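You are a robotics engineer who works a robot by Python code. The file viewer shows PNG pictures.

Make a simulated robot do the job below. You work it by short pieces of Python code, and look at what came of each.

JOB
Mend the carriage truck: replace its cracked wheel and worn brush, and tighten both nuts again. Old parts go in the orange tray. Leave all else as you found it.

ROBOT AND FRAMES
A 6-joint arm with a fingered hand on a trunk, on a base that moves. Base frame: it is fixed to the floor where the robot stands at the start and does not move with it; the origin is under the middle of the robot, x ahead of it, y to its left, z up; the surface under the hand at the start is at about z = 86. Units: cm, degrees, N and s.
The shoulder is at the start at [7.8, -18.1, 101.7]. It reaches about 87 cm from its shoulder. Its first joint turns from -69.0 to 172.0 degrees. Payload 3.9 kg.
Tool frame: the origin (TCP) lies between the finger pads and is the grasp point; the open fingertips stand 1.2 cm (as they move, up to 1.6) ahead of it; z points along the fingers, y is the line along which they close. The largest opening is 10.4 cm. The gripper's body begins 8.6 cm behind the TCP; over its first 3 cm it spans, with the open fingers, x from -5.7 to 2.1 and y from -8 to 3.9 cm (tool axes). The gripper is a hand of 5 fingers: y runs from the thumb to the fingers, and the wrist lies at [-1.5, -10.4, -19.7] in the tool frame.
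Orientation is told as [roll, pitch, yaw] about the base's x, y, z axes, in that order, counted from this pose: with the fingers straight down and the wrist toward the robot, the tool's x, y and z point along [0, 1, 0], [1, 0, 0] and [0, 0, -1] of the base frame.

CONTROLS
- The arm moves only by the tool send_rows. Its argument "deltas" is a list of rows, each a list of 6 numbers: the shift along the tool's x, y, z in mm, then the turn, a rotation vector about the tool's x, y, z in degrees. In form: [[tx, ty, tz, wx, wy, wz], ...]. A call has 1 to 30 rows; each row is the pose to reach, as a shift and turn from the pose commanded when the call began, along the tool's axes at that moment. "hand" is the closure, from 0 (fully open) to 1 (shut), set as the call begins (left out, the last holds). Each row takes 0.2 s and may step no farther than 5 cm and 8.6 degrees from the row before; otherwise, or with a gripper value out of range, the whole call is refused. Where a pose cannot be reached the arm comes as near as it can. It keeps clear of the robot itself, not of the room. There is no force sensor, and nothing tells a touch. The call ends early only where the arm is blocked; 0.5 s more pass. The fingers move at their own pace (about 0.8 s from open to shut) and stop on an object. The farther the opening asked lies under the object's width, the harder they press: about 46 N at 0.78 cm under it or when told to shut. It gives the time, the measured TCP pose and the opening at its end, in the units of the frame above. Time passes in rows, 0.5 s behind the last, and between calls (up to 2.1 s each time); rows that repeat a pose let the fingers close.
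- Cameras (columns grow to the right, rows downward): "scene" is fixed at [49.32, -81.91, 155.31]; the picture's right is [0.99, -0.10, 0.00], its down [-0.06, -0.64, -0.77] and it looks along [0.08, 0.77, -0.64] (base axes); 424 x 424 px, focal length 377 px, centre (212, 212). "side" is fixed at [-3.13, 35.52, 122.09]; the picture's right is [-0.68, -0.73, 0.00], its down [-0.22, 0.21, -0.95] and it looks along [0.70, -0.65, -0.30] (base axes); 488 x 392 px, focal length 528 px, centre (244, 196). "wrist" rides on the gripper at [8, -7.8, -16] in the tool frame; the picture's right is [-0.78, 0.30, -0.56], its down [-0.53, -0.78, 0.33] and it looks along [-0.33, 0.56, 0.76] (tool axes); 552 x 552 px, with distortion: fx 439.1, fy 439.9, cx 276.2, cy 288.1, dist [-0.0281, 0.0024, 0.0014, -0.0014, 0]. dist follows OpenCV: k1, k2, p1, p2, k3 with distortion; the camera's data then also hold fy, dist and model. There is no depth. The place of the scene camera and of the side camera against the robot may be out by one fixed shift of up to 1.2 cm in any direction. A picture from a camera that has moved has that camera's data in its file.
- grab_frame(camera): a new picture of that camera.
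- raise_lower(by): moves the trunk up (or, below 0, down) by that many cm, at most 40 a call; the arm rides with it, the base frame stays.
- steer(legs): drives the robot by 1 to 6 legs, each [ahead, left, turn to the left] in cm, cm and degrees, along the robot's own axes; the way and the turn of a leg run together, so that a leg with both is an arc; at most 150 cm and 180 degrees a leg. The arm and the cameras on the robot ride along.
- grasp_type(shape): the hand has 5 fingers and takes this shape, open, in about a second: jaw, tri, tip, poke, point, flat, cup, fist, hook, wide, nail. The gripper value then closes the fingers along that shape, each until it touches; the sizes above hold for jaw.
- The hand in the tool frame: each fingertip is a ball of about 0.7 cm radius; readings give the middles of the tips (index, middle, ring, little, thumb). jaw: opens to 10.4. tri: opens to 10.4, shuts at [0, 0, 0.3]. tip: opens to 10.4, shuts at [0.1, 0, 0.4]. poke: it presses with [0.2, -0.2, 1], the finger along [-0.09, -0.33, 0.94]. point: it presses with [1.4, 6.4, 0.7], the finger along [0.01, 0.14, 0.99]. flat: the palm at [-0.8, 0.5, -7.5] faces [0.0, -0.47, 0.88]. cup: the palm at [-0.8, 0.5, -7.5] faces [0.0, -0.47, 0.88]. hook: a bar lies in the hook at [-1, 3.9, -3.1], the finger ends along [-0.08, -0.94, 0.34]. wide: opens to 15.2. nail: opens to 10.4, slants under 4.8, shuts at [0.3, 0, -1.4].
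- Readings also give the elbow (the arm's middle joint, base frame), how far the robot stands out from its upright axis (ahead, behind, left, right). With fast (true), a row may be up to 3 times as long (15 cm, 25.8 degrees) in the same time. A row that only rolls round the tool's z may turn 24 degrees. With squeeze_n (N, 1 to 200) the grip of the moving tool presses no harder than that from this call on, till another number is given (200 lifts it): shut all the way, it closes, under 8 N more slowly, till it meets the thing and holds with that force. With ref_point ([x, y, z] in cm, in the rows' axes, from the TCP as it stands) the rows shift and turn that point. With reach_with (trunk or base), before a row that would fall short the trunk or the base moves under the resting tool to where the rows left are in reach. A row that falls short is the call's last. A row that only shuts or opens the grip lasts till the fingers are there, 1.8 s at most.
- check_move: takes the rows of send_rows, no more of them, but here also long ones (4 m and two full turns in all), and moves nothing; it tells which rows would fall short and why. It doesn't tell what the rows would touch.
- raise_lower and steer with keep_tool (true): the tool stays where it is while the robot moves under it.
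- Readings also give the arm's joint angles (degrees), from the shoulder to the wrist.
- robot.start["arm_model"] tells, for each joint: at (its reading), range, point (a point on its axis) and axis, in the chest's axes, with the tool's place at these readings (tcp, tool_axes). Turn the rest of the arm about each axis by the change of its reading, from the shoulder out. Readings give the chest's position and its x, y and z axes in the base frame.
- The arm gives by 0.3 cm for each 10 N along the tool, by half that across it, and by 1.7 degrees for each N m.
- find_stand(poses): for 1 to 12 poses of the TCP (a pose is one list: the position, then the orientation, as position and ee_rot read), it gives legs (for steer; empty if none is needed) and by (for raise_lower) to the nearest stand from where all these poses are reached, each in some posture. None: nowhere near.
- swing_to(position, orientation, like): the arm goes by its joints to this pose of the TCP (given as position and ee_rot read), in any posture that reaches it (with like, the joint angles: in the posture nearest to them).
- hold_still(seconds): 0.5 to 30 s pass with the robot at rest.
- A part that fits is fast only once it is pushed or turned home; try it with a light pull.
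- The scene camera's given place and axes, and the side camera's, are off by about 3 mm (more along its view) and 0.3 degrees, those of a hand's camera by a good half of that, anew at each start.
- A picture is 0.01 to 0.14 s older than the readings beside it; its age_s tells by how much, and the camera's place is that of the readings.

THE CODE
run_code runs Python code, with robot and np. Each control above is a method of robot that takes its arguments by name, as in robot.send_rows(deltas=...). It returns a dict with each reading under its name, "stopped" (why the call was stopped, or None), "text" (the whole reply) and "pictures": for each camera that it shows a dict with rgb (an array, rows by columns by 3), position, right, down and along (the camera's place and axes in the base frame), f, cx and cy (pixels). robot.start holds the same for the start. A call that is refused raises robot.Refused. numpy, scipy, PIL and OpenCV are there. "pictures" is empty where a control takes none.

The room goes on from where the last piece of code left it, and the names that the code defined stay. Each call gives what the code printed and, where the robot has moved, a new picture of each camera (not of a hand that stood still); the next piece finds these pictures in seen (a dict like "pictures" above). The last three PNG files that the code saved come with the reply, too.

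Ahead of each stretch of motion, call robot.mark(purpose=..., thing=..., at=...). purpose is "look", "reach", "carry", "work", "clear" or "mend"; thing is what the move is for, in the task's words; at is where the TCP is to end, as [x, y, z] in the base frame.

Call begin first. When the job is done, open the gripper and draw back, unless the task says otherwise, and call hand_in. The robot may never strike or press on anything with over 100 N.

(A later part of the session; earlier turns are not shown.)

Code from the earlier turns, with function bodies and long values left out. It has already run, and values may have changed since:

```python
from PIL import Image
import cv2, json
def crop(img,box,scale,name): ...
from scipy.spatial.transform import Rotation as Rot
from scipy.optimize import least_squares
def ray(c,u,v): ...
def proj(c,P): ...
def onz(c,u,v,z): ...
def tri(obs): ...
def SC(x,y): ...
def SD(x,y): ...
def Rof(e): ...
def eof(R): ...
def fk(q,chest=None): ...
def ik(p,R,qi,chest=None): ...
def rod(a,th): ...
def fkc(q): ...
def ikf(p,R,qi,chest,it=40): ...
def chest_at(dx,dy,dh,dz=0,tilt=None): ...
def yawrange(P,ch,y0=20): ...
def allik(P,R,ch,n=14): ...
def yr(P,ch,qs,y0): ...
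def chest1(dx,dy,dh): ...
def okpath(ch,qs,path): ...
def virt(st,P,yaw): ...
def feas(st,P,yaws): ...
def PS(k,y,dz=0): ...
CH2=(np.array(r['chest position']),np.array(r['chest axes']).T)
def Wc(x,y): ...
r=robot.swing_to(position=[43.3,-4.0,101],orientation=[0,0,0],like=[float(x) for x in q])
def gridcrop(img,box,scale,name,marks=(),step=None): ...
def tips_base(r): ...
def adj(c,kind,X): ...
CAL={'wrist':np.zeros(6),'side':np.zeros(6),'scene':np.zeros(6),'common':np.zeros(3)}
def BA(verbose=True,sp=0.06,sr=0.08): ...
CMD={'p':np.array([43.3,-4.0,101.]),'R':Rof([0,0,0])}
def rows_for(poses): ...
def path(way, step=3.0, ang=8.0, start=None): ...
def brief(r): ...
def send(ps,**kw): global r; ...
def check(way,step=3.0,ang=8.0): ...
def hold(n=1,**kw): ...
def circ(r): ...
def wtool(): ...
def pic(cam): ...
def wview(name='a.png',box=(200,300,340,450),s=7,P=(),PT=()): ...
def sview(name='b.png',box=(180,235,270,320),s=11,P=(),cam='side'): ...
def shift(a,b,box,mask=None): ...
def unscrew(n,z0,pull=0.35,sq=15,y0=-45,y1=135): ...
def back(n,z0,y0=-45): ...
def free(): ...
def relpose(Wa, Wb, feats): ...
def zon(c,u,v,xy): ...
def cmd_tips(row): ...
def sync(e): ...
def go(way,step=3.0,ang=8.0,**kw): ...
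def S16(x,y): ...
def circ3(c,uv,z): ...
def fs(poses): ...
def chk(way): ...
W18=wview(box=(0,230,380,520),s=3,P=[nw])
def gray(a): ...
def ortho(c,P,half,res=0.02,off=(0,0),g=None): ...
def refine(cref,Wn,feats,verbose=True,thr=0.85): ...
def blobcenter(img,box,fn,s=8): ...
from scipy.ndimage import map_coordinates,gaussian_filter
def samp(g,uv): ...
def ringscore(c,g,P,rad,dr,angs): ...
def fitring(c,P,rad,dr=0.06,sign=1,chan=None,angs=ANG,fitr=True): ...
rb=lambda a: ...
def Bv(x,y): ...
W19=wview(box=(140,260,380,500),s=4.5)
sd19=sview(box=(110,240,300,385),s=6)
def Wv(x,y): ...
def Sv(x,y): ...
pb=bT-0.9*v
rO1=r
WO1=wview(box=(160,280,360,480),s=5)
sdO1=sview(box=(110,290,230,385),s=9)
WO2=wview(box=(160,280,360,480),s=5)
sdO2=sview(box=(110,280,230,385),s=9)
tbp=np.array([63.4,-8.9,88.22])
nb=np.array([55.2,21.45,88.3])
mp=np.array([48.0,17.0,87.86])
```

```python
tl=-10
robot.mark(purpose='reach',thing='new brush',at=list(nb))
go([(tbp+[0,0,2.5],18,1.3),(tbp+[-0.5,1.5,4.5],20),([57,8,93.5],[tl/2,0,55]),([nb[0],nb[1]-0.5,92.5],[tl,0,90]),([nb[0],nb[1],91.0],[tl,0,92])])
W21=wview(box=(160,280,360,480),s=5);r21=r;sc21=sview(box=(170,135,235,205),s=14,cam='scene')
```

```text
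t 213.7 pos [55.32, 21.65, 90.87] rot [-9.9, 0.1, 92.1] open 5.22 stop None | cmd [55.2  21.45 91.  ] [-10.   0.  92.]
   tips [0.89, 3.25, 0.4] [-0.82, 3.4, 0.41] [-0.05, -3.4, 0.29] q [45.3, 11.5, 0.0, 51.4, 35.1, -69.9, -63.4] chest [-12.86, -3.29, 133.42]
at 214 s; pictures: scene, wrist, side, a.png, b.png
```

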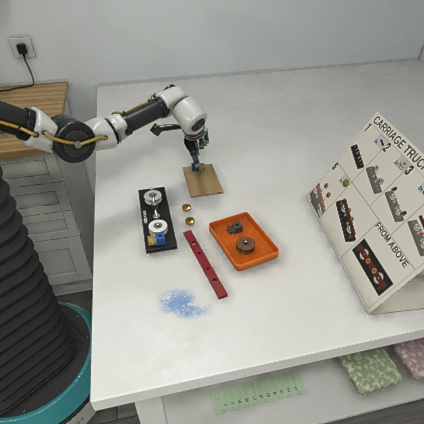

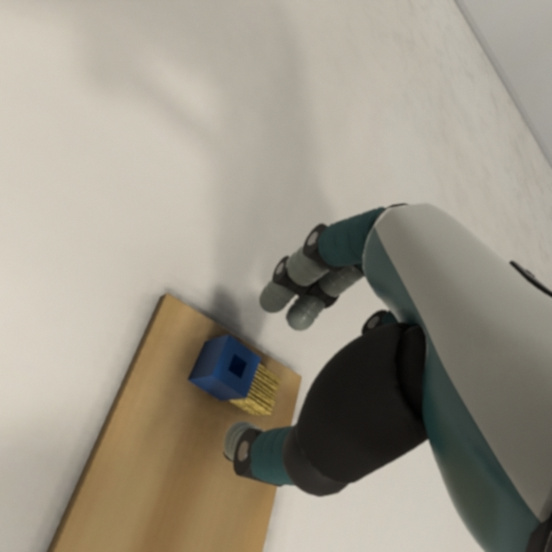

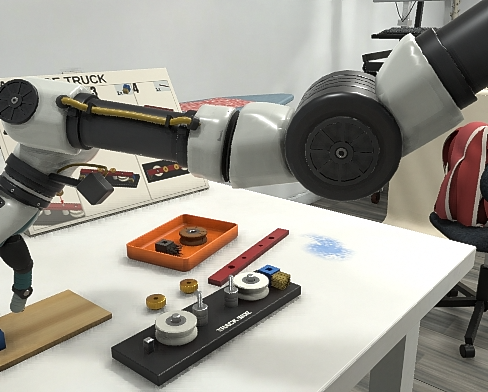

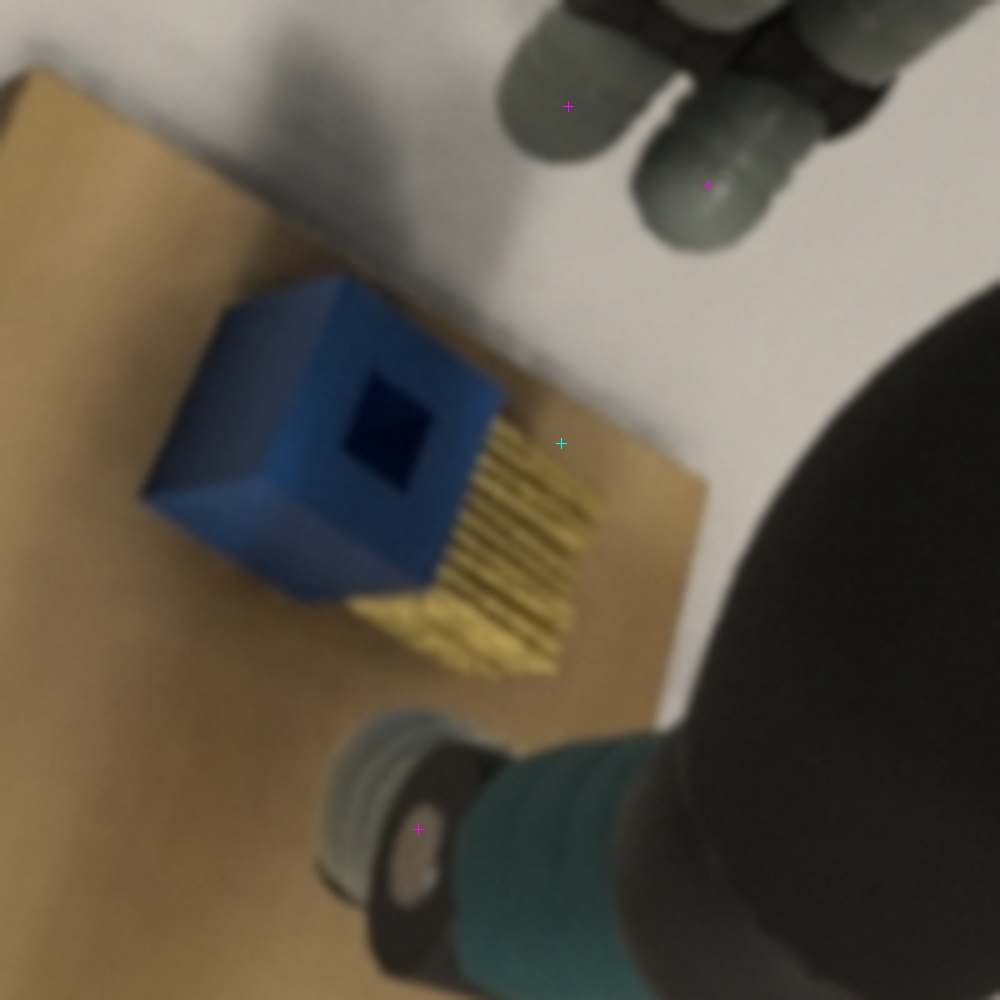

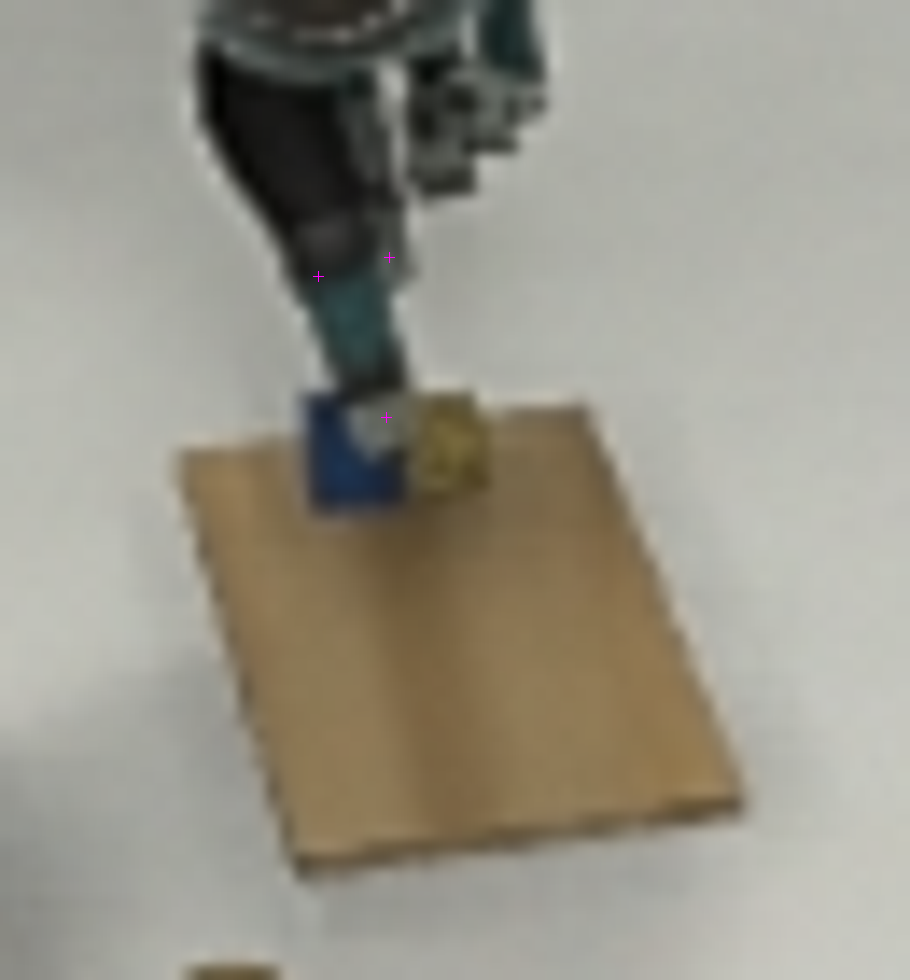

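```python
cw=adj(W21,'wrist',CAL);c18=adj(W18,'wrist',CAL)
def Wv(x,y): return (cw,160+x/5,280+y/5)
def W8v(x,y): return (c18,x/3,230+y/3)
for a,b in (((388,433),(298,302)),((345,273),(183,322)),((505,392),(281,200)),((430,590),(404,287)),((267,476),(317,408)),((141,496),(287,434))): print(tri([Wv(*a),W8v(*b)]),onz(*Wv(*a),88.65),onz(*Wv(*a),86.5))
print(np.array(r['position'])-CMD['p'])
```

```text
(array([55.09, 21.5 , 88.89]), [0.01, 0.01]) [55.24 21.62 88.65] [56.56 22.71 86.5 ]
(array([53.92, 22.5 , 88.96]), [0.01, 0.01]) [54.09 22.67 88.65] [55.26 23.91 86.5 ]
(array([56.13, 22.6 , 88.92]), [0.01, 0.01]) [56.3  22.76 88.65] [57.77 24.   86.5 ]
(array([56.18, 20.46, 88.93]), [0.01, 0.01]) [56.36 20.59 88.65] [57.82 21.55 86.5 ]
(array([54.  , 20.39, 89.03]), [0.03, 0.03]) [54.25 20.55 88.65] [55.44 21.51 86.5 ]
(array([54.01, 20.36, 87.04]), [0.0, 0.0]) [53.21 19.73 88.65] [54.27 20.58 86.5 ]
[ 0.12  0.2  -0.13]
at 214 s; pictures: none, as the robot has not moved
```

```python
nb=np.array([55.08,21.42,88.35])
go([(nb,[tl,0,92])],step=0.9,hand=0.63)
hold(1,hand=1.0,squeeze_n=8);rS0=r
WS0=wview(box=(160,280,360,480),s=5)
```

```text
t 215.3 pos [55.01, 21.48, 88.33] rot [-9.9, 0.1, 92.0] open 3.86 stop None | cmd [55.08 21.42 88.35] [-10.   0.  92.]
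   tips [0.81, 2.75, 0.39] [-0.78, 2.61, 0.4] [0.0, -2.65, 0.31] q [45.8, 11.2, 0.0, 45.9, 35.8, -65.8, -66.3] chest [-12.89, -3.28, 133.42]
t 217.3 pos [55.0, 21.48, 88.37] rot [-9.9, 0.1, 92.0] open 1.54 stop None | cmd [55.08 21.42 88.35] [-10.   0.  92.]
   tips [0.91, 1.34, 0.45] [-0.94, 1.27, 0.41] [0.05, -2.01, 0.35] q [45.8, 11.2, 0.0, 46.0, 35.8, -65.8, -66.3] chest [-12.91, -3.28, 133.42]
at 217 s; pictures: scene, wrist, side, a.png
```

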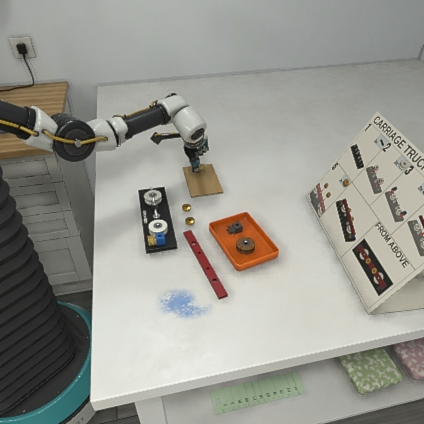

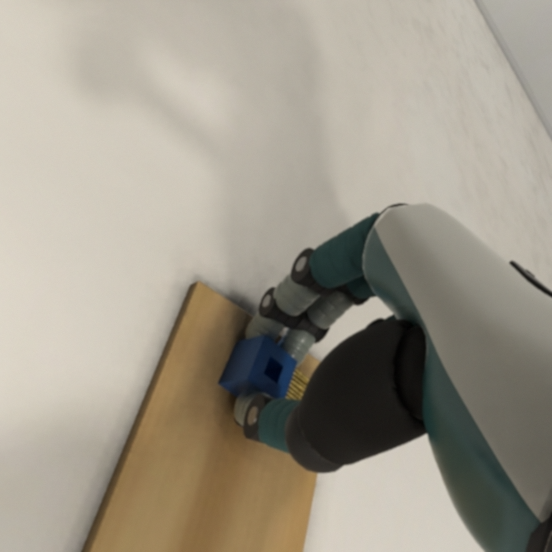

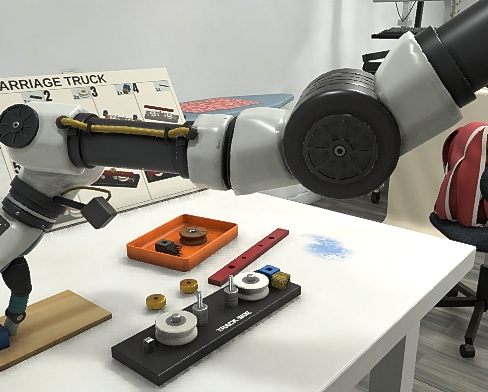

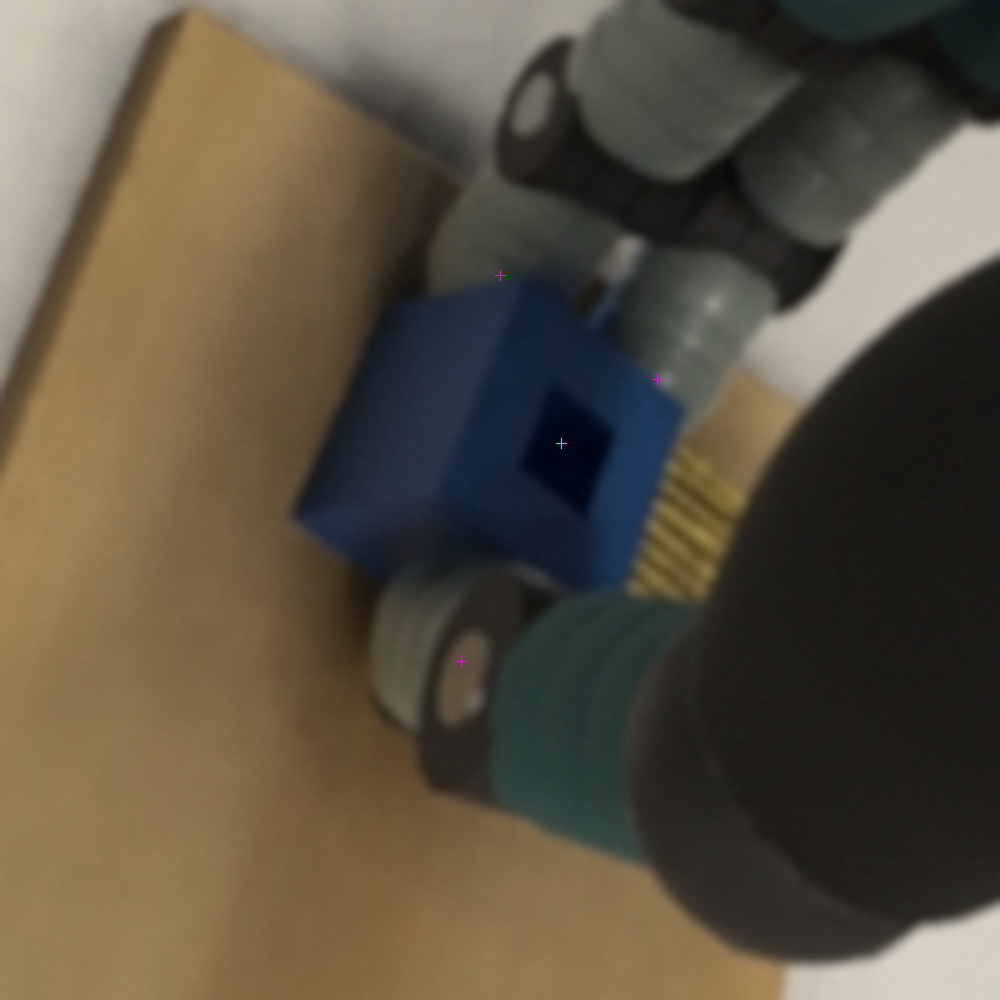

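```python
mp=np.array([48.0,17.0,87.9])
robot.mark(purpose='carry',thing='new brush',at=list(mp))
go([(nb+[0,0,1.6],[tl,0,92],0.8),(mp+[0,0,2.0],[tl,0,-22]),(mp+[0,0,0.5],[tl,0,-25],0.8),(mp,[tl,0,-25],0.25)]);rS1=r
WS1=wview(box=(160,280,360,480),s=5);sdS1=sview(box=(0,290,130,392),s=8)
```

```text
t 221.9 pos [47.97, 16.92, 87.98] rot [-10.0, 0.1, -24.8] open 1.7 stop None | cmd [48.  17.  87.9] [-10.   0. -25.]
   tips [0.91, 1.34, 0.45] [-0.94, 1.27, 0.41] [0.05, -2.01, 0.35] q [36.6, -7.3, 0.0, 49.6, -44.1, -84.1, 72.1] chest [-13.03, -3.41, 133.48]
at 222 s; pictures: scene, wrist, side, a.png, b.png
```

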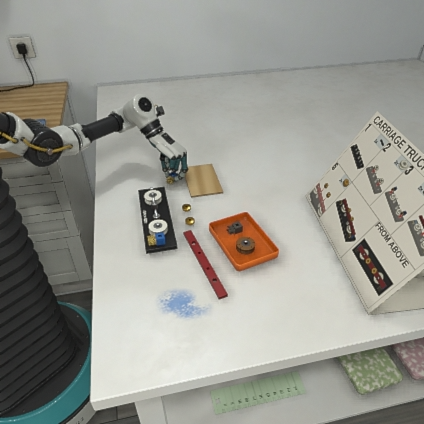

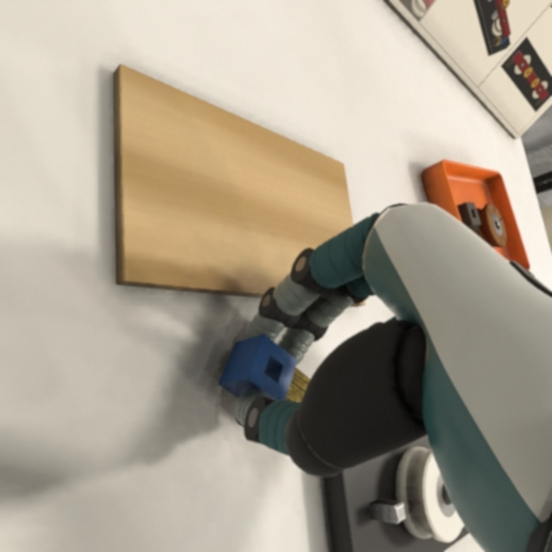

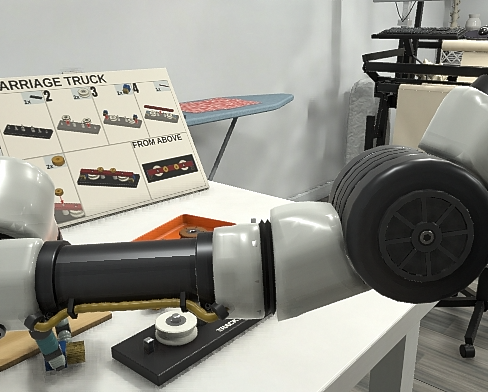

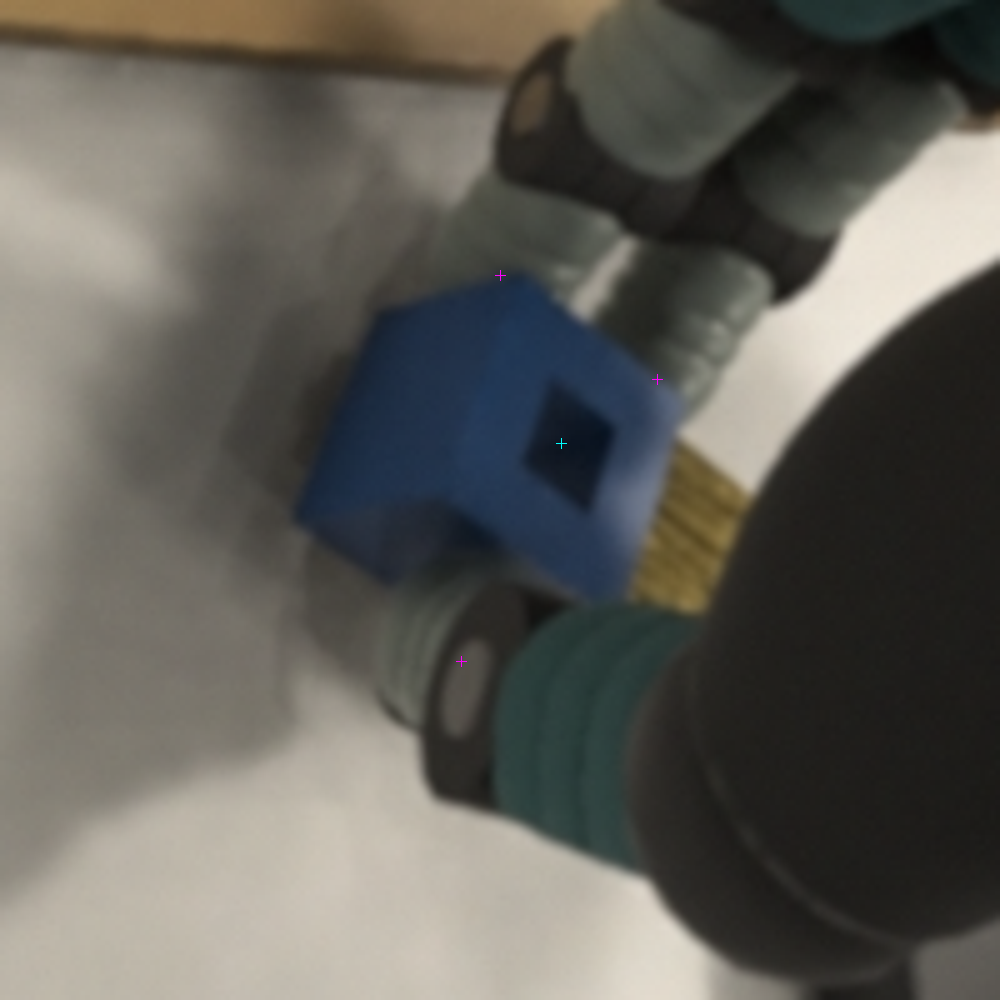

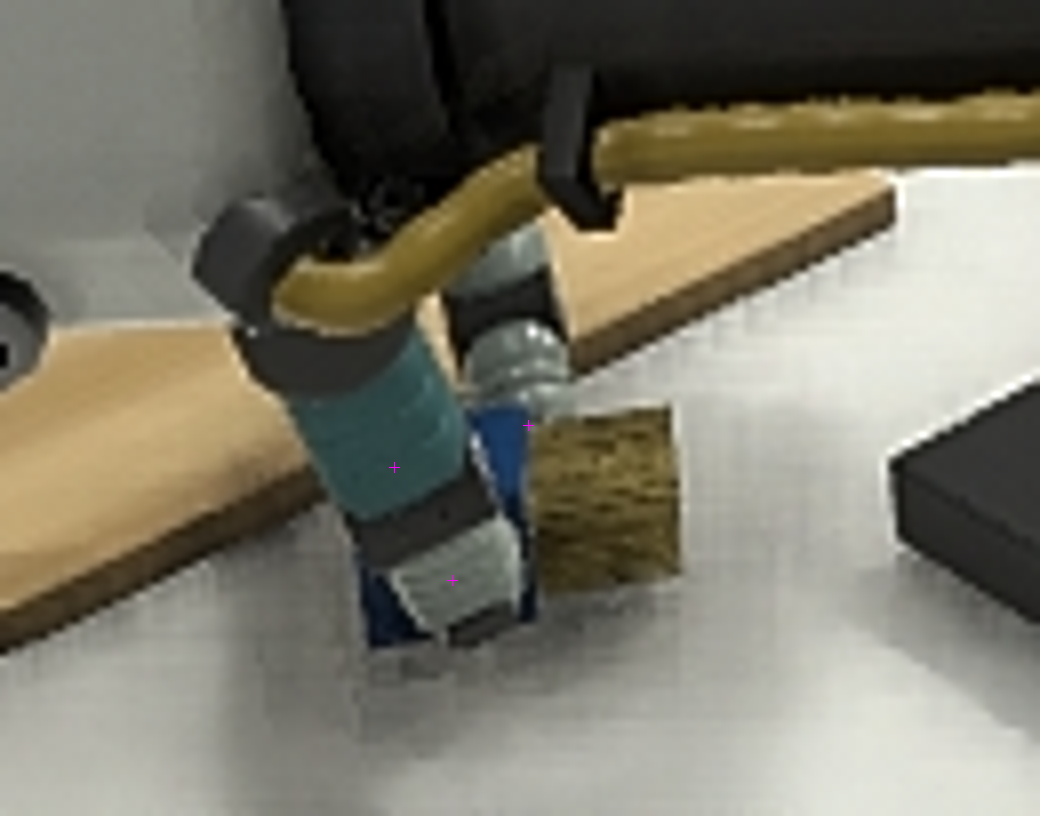

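```python
go([(mp-[0,0,0.1],[tl,0,-25])],step=0.25)
robot.mark(purpose='clear',thing='new brush',at=list(mp+[0,0,2]))
hold(1,hand=0.51)
d=np.array([np.cos(np.radians(-115)),np.sin(np.radians(-115)),0]);g2=mp+0.95*d;print(g2)
robot.mark(purpose='reach',thing='new brush',at=list(g2))
go([(mp+[0,0,1.6],[tl,0,-22],0.9),(g2+[0,0,2.0],[0,0,65])])
W22=wview(box=(160,280,360,480),s=5);sd22=sview(box=(0,290,130,392),s=8);r22=r
```

```text
t 222.3 pos [47.94, 16.96, 87.85] rot [-10.1, 0.2, -24.8] open 1.7 stop None | cmd [48.  17.  87.8] [-10.   0. -25.]
   tips [0.91, 1.34, 0.45] [-0.94, 1.27, 0.41] [0.05, -2.01, 0.35] q [36.7, -7.2, 0.0, 49.2, -44.0, -84.0, 72.2] chest [-13.02, -3.41, 133.48]
t 223.9 pos [47.95, 16.98, 87.9] rot [-10.0, 0.1, -24.8] open 5.08 stop None | cmd [48.  17.  87.8] [-10.   0. -25.]
   tips [0.94, 3.23, 0.42] [-0.83, 3.29, 0.36] [-0.01, -3.32, 0.3] q [36.7, -7.3, 0.0, 49.3, -44.0, -84.0, 72.2] chest [-13.04, -3.41, 133.48]
[47.6  16.14 87.9 ]
t 226.9 pos [47.43, 16.13, 89.79] rot [0.4, 0.1, 65.1] open 5.12 stop None | cmd [47.6  16.14 89.9 ] [ 0.  0. 65.]
   tips [0.84, 3.29, 0.4] [-0.83, 3.29, 0.36] [-0.01, -3.32, 0.3] q [21.8, 12.0, 0.0, 86.4, 26.1, -74.1, -23.0] chest [-13.04, -3.54, 133.5]
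at 227 s; pictures: scene, wrist, side, a.png, b.png
```

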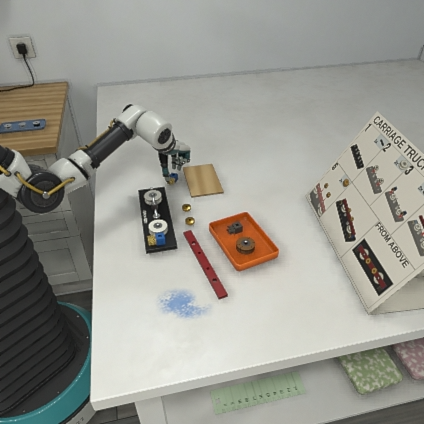

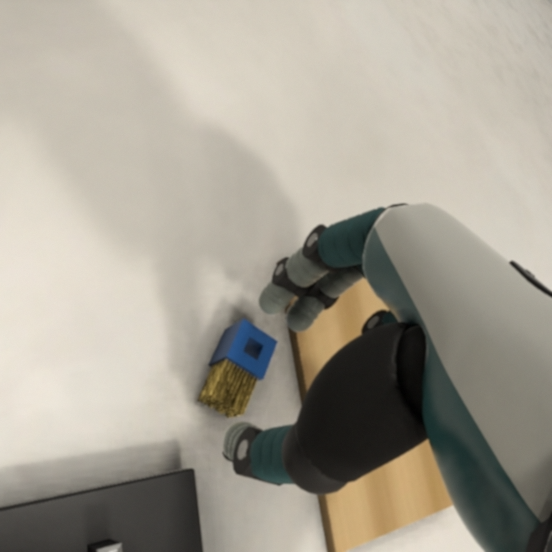

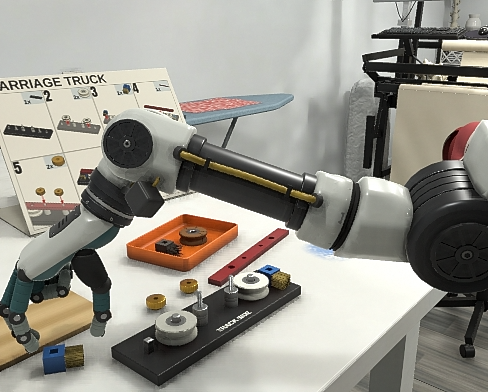

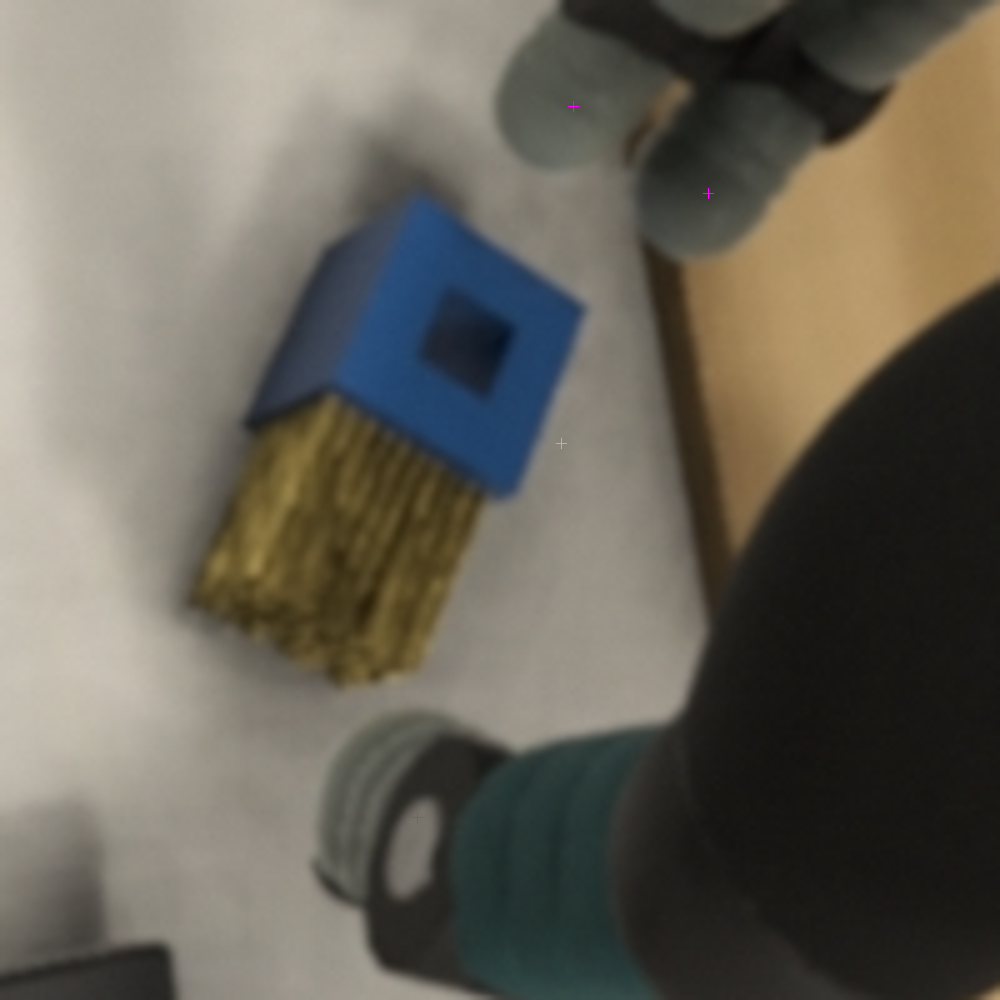

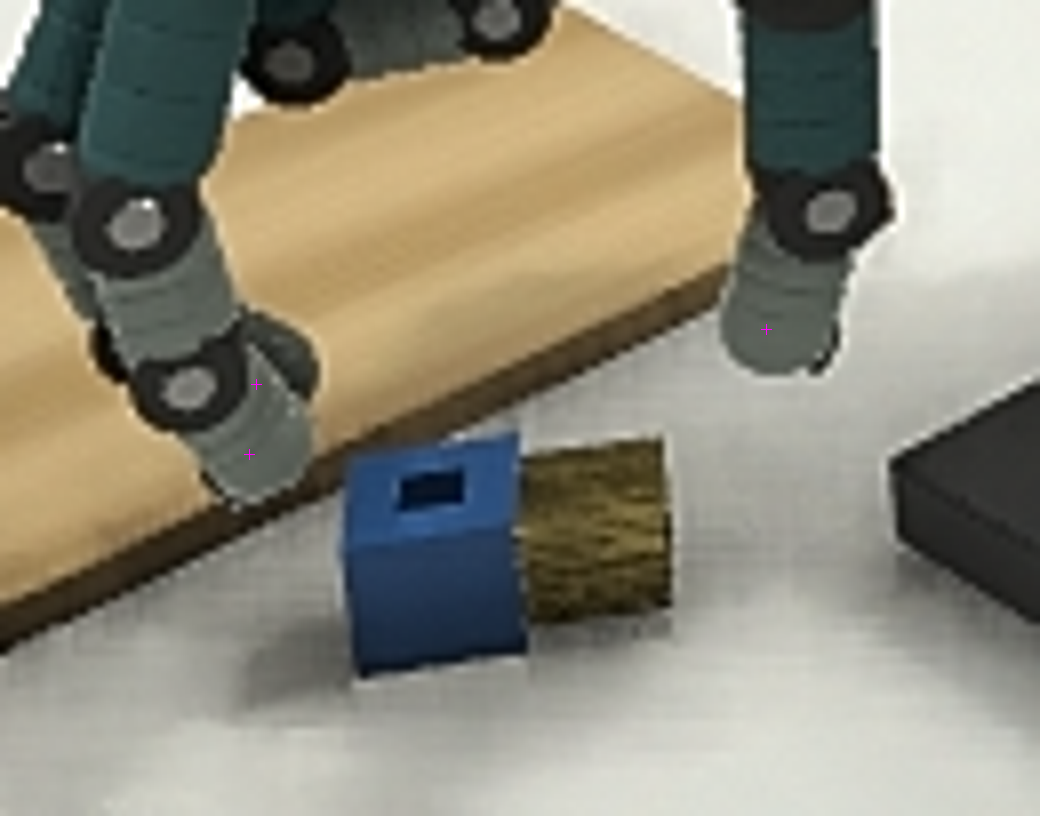

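```python
cw=adj(W22,'wrist',CAL);cs=adj(sd22,'side',CAL)
def Wv(x,y): return (cw,160+x/5,280+y/5)
def Sv(x,y): return (cs,x/8,290+y/8)
Q=[]
for a,b in (((467,343),(432,490)),((422,190),(343,551)),((588,310),(351,459)),((515,493),(518,433)),((330,382),(519,523)),((247,426),(528,653))):
    P,e=tri([Wv(*a),Sv(*b)]);print(P,e);Q.append(P)
def block(c,uv,z):
    P=np.array([onz(c,u,v,z)[:2] for u,v in uv]) # back-left, back-right, front-right, front-left
    d=(P[0]-P[3])+(P[1]-P[2]);w=(P[0]-P[1])+(P[3]-P[2]);
    return P.mean(0),np.degrees(np.arctan2(d[1],d[0])),np.degrees(np.arctan2(w[1],w[0]))-90,np.linalg.norm(d)/2,np.linalg.norm(w)/2
uv=[(160+x/5,280+y/5) for x,y in((422,190),(588,310),(515,493),(330,382))]
for z in (88.2,88.3,88.4): print(z,block(cw,uv,z))
print('read-cmd',np.array(r['position'])-CMD['p'])
uvo=[(160+x/5,280+y/5) for x,y in((540,165),(717,286),(657,490),(459,374))]
co=adj(WO1,'wrist',CAL)
for z in (89.5,89.6):print('old',block(co,uvo,z),rO1['position'])
```

```text
[48.07 17.21 87.83] [0.07, 0.07]
[47.59 18.68 87.83] [0.11, 0.11]
[49.56 17.7  87.8 ] [0.06, 0.06]
[48.53 15.77 87.85] [0.07, 0.07]
[46.55 16.7  87.85] [0.09, 0.09]
[46.72 16.72 85.71] [0.09, 0.09]
88.2 (array([47.9 , 17.17]), np.float64(62.33983408930226), np.float64(62.96688499297167), np.float64(2.1584408303257736), np.float64(2.136135477034339))
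88.3 (array([47.84, 17.14]), np.float64(62.33983408930226), np.float64(62.96688499297164), np.float64(2.1461944313732397), np.float64(2.1240156325146824))
88.4 (array([47.78, 17.11]), np.float64(62.33983408930226), np.float64(62.96688499297167), np.float64(2.1339480324206987), np.float64(2.1118957879950213))
read-cmd [-0.17 -0.01 -0.11]
old (array([41.54,  9.37]), np.float64(7.402778768802555), np.float64(7.029105172526755), np.float64(2.140326676295803), np.float64(2.1311010435468956)) [40.46, 9.24, 89.12]
old (array([41.48,  9.41]), np.float64(7.402778768802499), np.float64(7.029105172526755), np.float64(2.126575383807661), np.float64(2.1174090244284334)) [40.46, 9.24, 89.12]
at 227 s; pictures: none, as the robot has not moved
```

```python
g3=g2+0.08*np.array([-0.887,0.462,0]);g3[2]=87.92
go([(g3,62.5)],step=0.7)
hold(1,hand=1.0,squeeze_n=9);WG=pic('wrist');rG=r
robot.mark(purpose='carry',thing='new brush',at=list(pb))
go([(g3+[0,0,2.0],62.5,0.7),(g3+[-1,-1,4.2],52),(pb+[0.5,0.5,3.2],10),(pb+[0,0,2.6],7)]);rG2=r
WG2=wview(box=(160,280,360,480),s=5);sdG2=sview(box=(110,280,230,385),s=9)
```

```text
t 228.0 pos [47.51, 16.04, 87.89] rot [0.2, 0.1, 62.6] open 5.12 stop None | cmd [47.53 16.18 87.92] [ 0.   0.  62.5]
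   tips [0.84, 3.29, 0.4] [-0.83, 3.29, 0.36] [-0.01, -3.32, 0.3] q [20.9, 11.0, 0.0, 83.9, 24.0, -70.4, -21.8] chest [-13.09, -3.51, 133.5]
t 229.2 pos [47.51, 16.06, 87.9] rot [0.3, 0.1, 62.5] open 3.62 stop None | cmd [47.53 16.18 87.92] [ 0.   0.  62.5]
   tips [0.84, 2.5, 0.44] [-0.91, 2.38, 0.37] [-0.02, -2.71, 0.33] q [20.9, 11.0, 0.0, 84.0, 24.0, -70.4, -21.8] chest [-13.09, -3.51, 133.5]
t 232.7 pos [40.44, 9.37, 91.65] rot [0.1, 0.2, 7.4] open 3.47 stop None | cmd [40.47  9.2  91.75] [0. 0. 7.]
   tips [0.86, 2.39, 0.41] [-0.8, 2.42, 0.45] [-0.02, -2.71, 0.33] q [6.1, -3.8, 0.0, 106.2, -23.9, -80.9, 31.6] chest [-13.12, -3.35, 133.39]
at 233 s; pictures: scene, wrist, side, a.png, b.png
```

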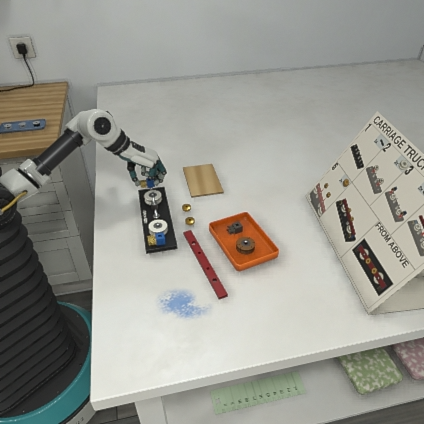

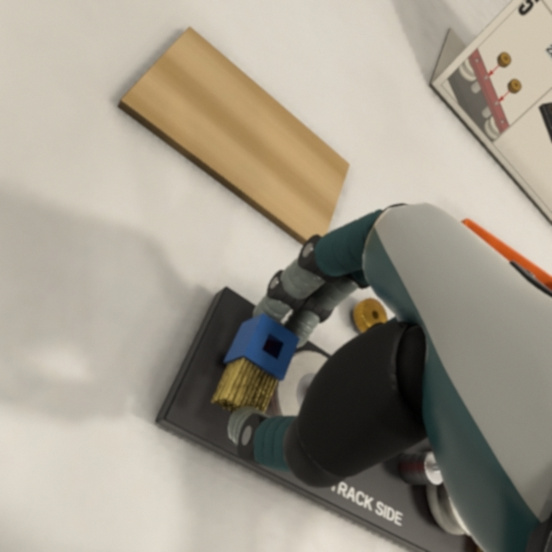

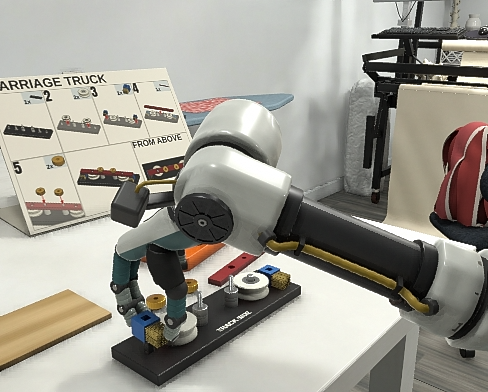

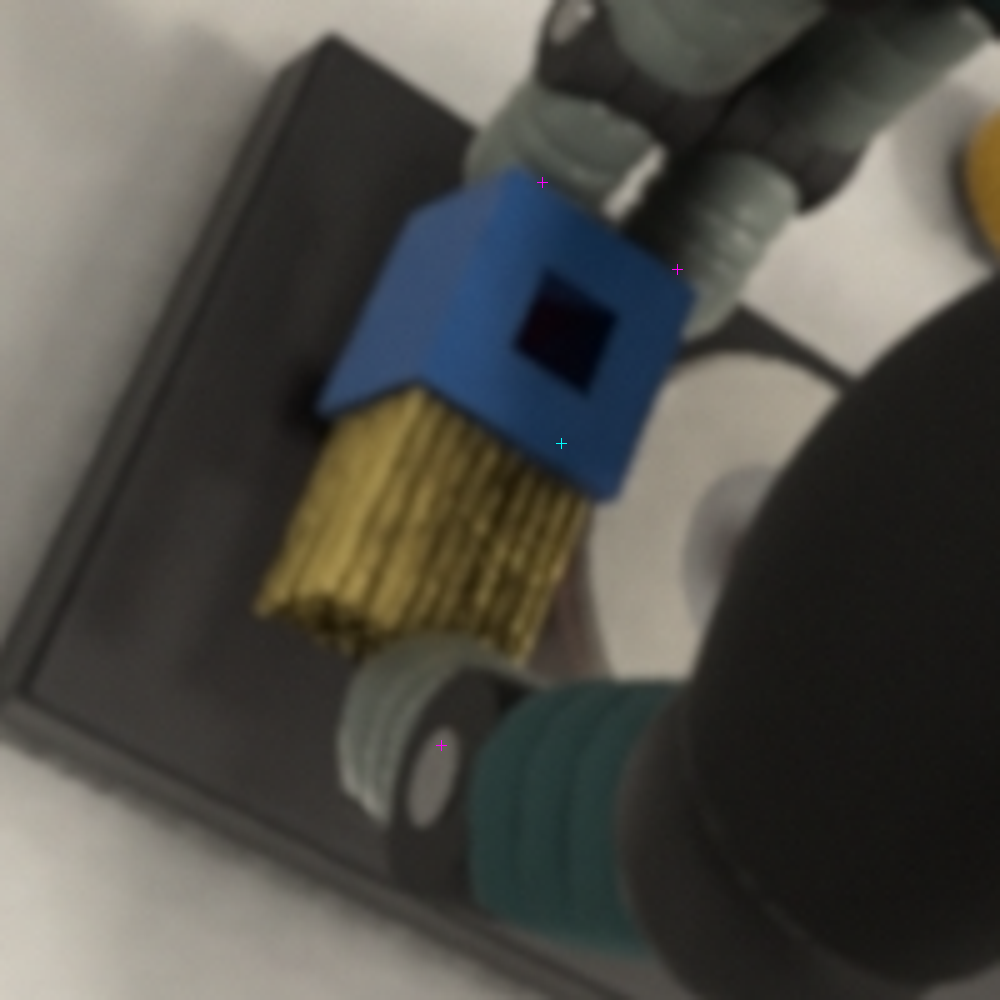

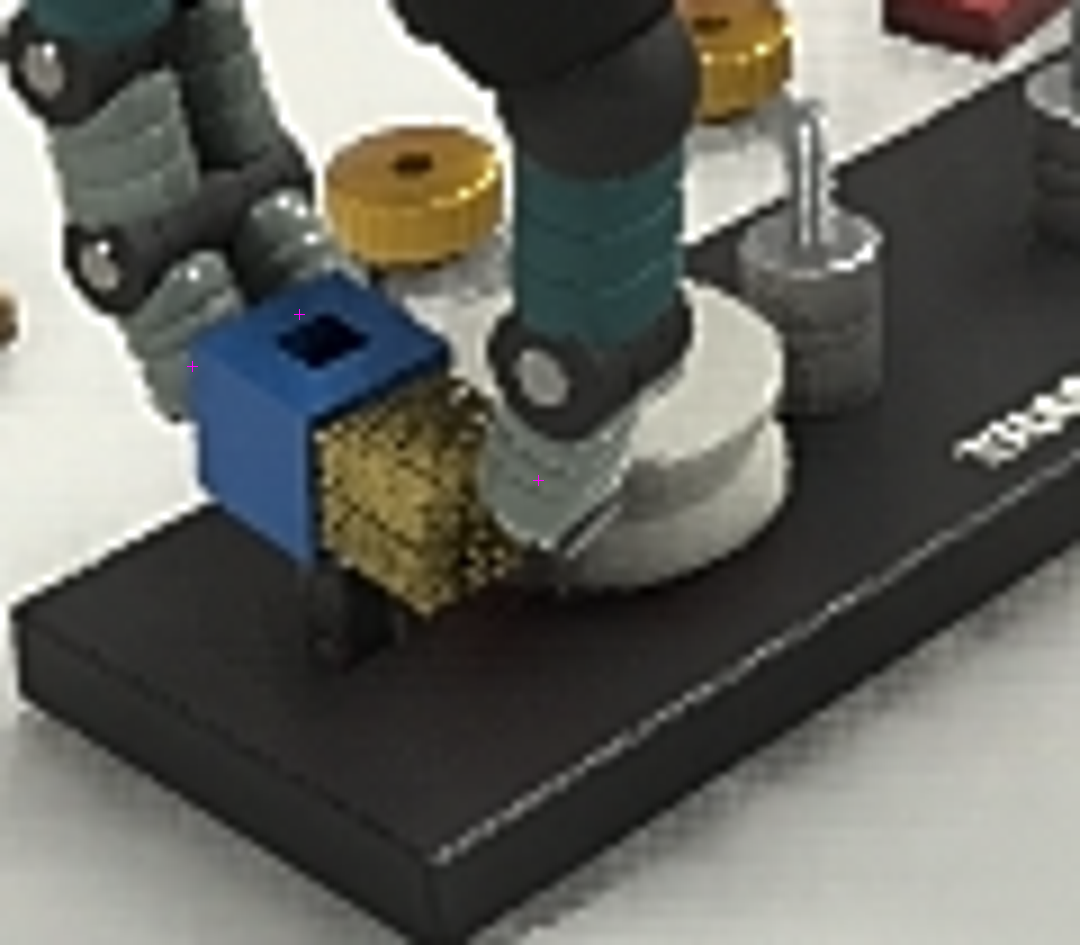

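```python
BW,BH,HW=1.1,2.2,0.43
def blockpts():
    # x toward the back of the block, y to its left, origin at top centre
    return {'tbl':[BW,BW,0],'tbr':[BW,-BW,0],'tfr':[-BW,-BW,0],'tfl':[-BW,BW,0],'bbl':[BW,BW,-BH],'bfl':[-BW,BW,-BH],'bfr':[-BW,-BW,-BH],
    'hbl':[HW,HW,0],'hbr':[HW,-HW,0],'hfr':[-HW,-HW,0],'hfl':[-HW,HW,0]}
BP={k:np.array(v,float) for k,v in blockpts().items()}
def bpose(x): return Rot.from_euler('xyz',x[3:],degrees=True).as_matrix(),np.array(x[:3])
def edgefit(x0,views,PTS_,fixed=None):
    # views: (cam, edges) ; iterate: search the strongest colour edge along each normal, then least squares
    x=np.array(x0,float)
    for it,rad in enumerate((3.5,2.5,1.5,1.5)):
        obs=[]
        for c,edges,sg in views:
            img=gaussian_filter(c['rgb'].astype(float),(0.5,0.5,0));R,t=bpose(x)
            for e in edges:
                a,b=e[:2];s0,s1=(e[2],e[3]) if len(e)>2 else (0.15,0.85)
                A=PTS_[a];B=PTS_[b];ua,ub=proj(c,[t+R@A,t+R@B]);d=(ub-ua)/np.linalg.norm(ub-ua);n=np.array([-d[1],d[0]])
                for sa,sb in ((s0,(s0+s1)/2),((s0+s1)/2,s1)):
                    ss=np.linspace(sa,sb,8);U=proj(c,[t+R@(A*(1-s)+B*s) for s in ss]);off=np.arange(-rad,rad+.01,0.1)*(1 if sg<0.6 else 0.7)
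                    g=[np.linalg.norm([np.mean(samp(img[...,k],U+n*(o+0.6))-samp(img[...,k],U+n*(o-0.6))) for k in range(3)]) for o in off]
                    k=int(np.argmax(g))
                    if g[k]>2.5 and 0<k<len(off)-1:
                        s=(sa+sb)/2;obs.append((c,A*(1-s)+B*s,proj(c,t+R@(A*(1-s)+B*s))[0]+n*off[k],n,sg))
        def f(x):
            R,t=bpose(x);return np.array([(proj(c,t+R@P)[0]-u)@n/sg for c,P,u,n,sg in obs]+list((x-x0)/np.array([.5,.5,.5,10,10,10])))
        o=least_squares(f,x,loss='soft_l1');x=o.x
    return x,len(obs),np.sqrt(np.mean(o.fun[:-6]**2))
EW=[('tbl','tbr'),('tbr','tfr'),('tfr','tfl'),('tfl','tbl'),('tbl','bbl'),('bbl','bfl'),('tfl','bfl'),('hbl','hbr'),('hbr','hfr'),('hfr','hfl'),('hfl','hbl')]
ES=[('tbl','tbr'),('tbr','tfr'),('tfr','tfl'),('tfl','tbl'),('tbl','bbl'),('bbl','bfl'),('hbl','hbr'),('hbr','hfr'),('hfr','hfl'),('hfl','hbl')]
def cornerfit(x0,obs):
    f=lambda x:np.concatenate([proj(c,bpose(x)[1]+bpose(x)[0]@BP[k])[0]-uv for c,k,uv in obs]);o=least_squares(f,x0);return o.x,np.abs(o.fun).max()
cO2=adj(WO2,'wrist',CAL)
FB=[tuple(onz(cO2,u_,v_,z))+(h,) for u_,v_,z,h in((223,290,87.35,0.8),(160,419,87.35,0.8),(345,493,87.35,0.7),(385,512,87.35,0.7),(366,314,87.4,0.9),(117,104,86.55,1.2),(185,31,86.55,1.2),(345,167,86.55,1.0),(428,465,91.3,0.4))]
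cG2=refine(cO2,WG2,FB);cO1=refine(cO2,WO1,FB);c19=refine(cO2,W19,FB)
def W_(c,d,box=(160,280),s=5): return [(c,k,np.array([box[0]+x/s,box[1]+y/s])) for k,(x,y) in d.items()]
sG2=adj(sdG2,'side',CAL);sO2=adj(sdO2,'side',CAL);sO1=adj(sdO1,'side',CAL);s19=adj(sd19,'side',CAL)
xn,e=cornerfit([41.5,9.4,92,0,0,7],W_(cG2,dict(tbl=(514,168),tbr=(695,291),tfr=(615,497),tfl=(416,378),bbl=(410,214),bfl=(317,412),hbl=(548,270),hbr=(620,317),hfr=(588,397),hfl=(513,348)))+W_(sG2,dict(tbl=(187,351),tbr=(335,270),tfr=(449,346),tfl=(306,422),bbl=(199,485),bfl=(308,570)),(110,280),9));print('new c',xn,e)
xo,e=cornerfit([41.5,9.4,92,0,0,7],W_(cO2,dict(tbl=(538,165),tbr=(716,288),tfr=(653,490),tfl=(457,375),bbl=(421,232),bfl=(346,421),hbl=(578,263),hbr=(648,310),hfr=(622,388),hfl=(548,341)))+W_(sO2,dict(tbl=(199,322),tfr=(452,304),tfl=(317,375),bbl=(208,467),bfl=(324,532)),(110,280),9));print('old lifted c',xo,e)
XN=edgefit(xn,[(cG2,EW,0.4),(sG2,ES,0.4)],BP);print('new',XN)
XO2=edgefit(xo,[(cO2,EW,0.4),(sO2,ES,0.4)],BP);print('old lifted',XO2)
XO1=edgefit(xo-[0,0.05,2.6,0,0,0],[(cO1,EW,0.4),(sO1,ES,0.4)],BP);print('old seated',XO1)
X19=edgefit(XO1[0],[(c19,EW,0.4),(s19,ES,0.4)],BP);print('old seated, before',X19)
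```

```text
match [(1.0, [-0.02, 0.06]), (1.0, [-0.02, 0.06]), (0.99, [0.0, 0.02]), (1.0, [0.0, -0.02]), (0.98, [0.04, 0.04]), (1.0, [0.06, 0.02]), (1.0, [0.08, 0.04]), (1.0, [0.16, 0.02]), (0.94, [0.0, 0.02])] 
  corr [ 0.13  0.01  0.05 -0.06 -0.24 -0.  ] res [ 0.4 -0.2  0.2 -0.2 -0.1  0.  -0.3 -0.2  0.4  0.3 -0.8  0.  -0.2 -0.   0.   0.4  0.1  0.2]
match [(1.0, [-0.04, 0.0]), (0.98, [-0.08, 0.0]), (0.93, [0.0, -0.02]), (1.0, [0.0, -0.02]), (0.42, [-0.12, -0.46]), (0.99, [-0.1, -0.04]), (1.0, [-0.02, 0.02]), (0.43, [0.44, -0.38])] 
  corr [ 0.08 -0.05 -0.01 -0.05 -0.15  0.15] res [-0.1  0.2  0.7 -0.7 -0.1  0.2  0.   0.1 -0.3 -0.1  0.1  0.1]
match [(1.0, [-0.1, 0.18]), (1.0, [-0.08, 0.18]), (0.76, [-0.04, -0.5]), (1.0, [-0.1, 0.2]), (0.87, [-0.08, 0.18]), (1.0, [-0.08, 0.16]), (1.0, [-0.1, 0.14]), (1.0, [-0.08, 0.16]), (0.98, [-0.06, 0.12])] 
  corr [ 0.18  0.06  0.08  0.03 -0.03 -0.02] res [ 0.2 -0.1  0.   0.   0.3  0.   0.   0.2 -0.   0.  -0.1 -0.2 -0.1  0.1 -0.8 -0. ]
new c [41.47  9.53 91.66 -1.53 -5.23  6.1 ] 1.4126446873791565
old lifted c [41.72  9.27 91.91 -0.57 -0.05  6.78] 1.582835026295811
new (array([41.4 ,  9.58, 91.78, -1.76, -5.23,  6.23]), 41, np.float64(0.9712885884297648))
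old lifted (array([41.64,  9.34, 92.02, -1.04,  0.74,  6.6 ]), 40, np.float64(1.1121823037493692))
old seated (array([41.7 ,  9.29, 89.36, -3.32,  0.39,  8.78]), 37, np.float64(1.026204865993936))
old seated, before (array([41.55,  9.32, 89.45, -1.21, -0.75, 10.13]), 41, np.float64(1.184221077072944))
at 233 s; pictures: none, as the robot has not moved
```

```python
def correct(xcur,xdes):
    Rc,tc=bpose(xcur);Rd,td=bpose(xdes);D=Rd@Rc.T
    p=td+D@(CMD['p']-tc);R=D@CMD['R'];return p,eof(R)
p,e=correct(XN[0],[41.63,9.32,91.6,-0.5,0.2,7.0]);print(p,e)
go([(p,e)],ang=3);rG3=r
WG3=pic('wrist');sdG3=pic('side');cG3=refine(cO2,WG3,FB,False);sG3=adj(sdG3,'side',CAL)
XN3=edgefit([41.63,9.32,91.6,-0.5,0.2,7.0],[(cG3,EW,0.4),(sG3,ES,0.4)],BP);print(XN3)
def overlay(c,x,PTS_,edges,box,s,name):
    a=gridcrop(c['rgb'],box,s,name);R,t=bpose(x)
    for e in edges:
        uv=(proj(c,[t+R@PTS_[e[0]],t+R@PTS_[e[1]]])-box[:2])*s
        cv2.line(a,tuple(int(round(k)) for k in uv[0]),tuple(int(round(k)) for k in uv[1]),(0,255,0),1)
    Image.fromarray(a).save(name)
overlay(cG3,XN3[0],BP,EW,(200,295,320,425),8,'a.png');overlay(sG3,XN3[0],BP,ES,(120,300,185,365),15,'b.png')
print('peg top from side',proj(sG3,[41.63,9.32,88.95]),(100+268/5.5,190+823/5.5))
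```

```text
[40.71  8.92 91.66] [1.34 5.41 7.89]
t 233.5 pos [40.66, 8.92, 91.59] rot [1.4, 5.6, 7.9] open 3.47 stop None | cmd [40.71  8.92 91.66] [1.34 5.41 7.89]
   tips [0.86, 2.39, 0.41] [-0.8, 2.42, 0.45] [-0.02, -2.71, 0.33] q [8.4, 0.1, 0.0, 105.6, -16.3, -86.8, 32.1] chest [-13.08, -3.37, 133.39]
(array([41.74,  9.25, 91.59, -0.37,  1.  ,  9.5 ]), 41, np.float64(1.3075933473173598))
peg top from side [[147.52 338.95]] (148.72727272727272, 339.6363636363636)
at 234 s; pictures: scene, wrist, side, a.png, b.png
```

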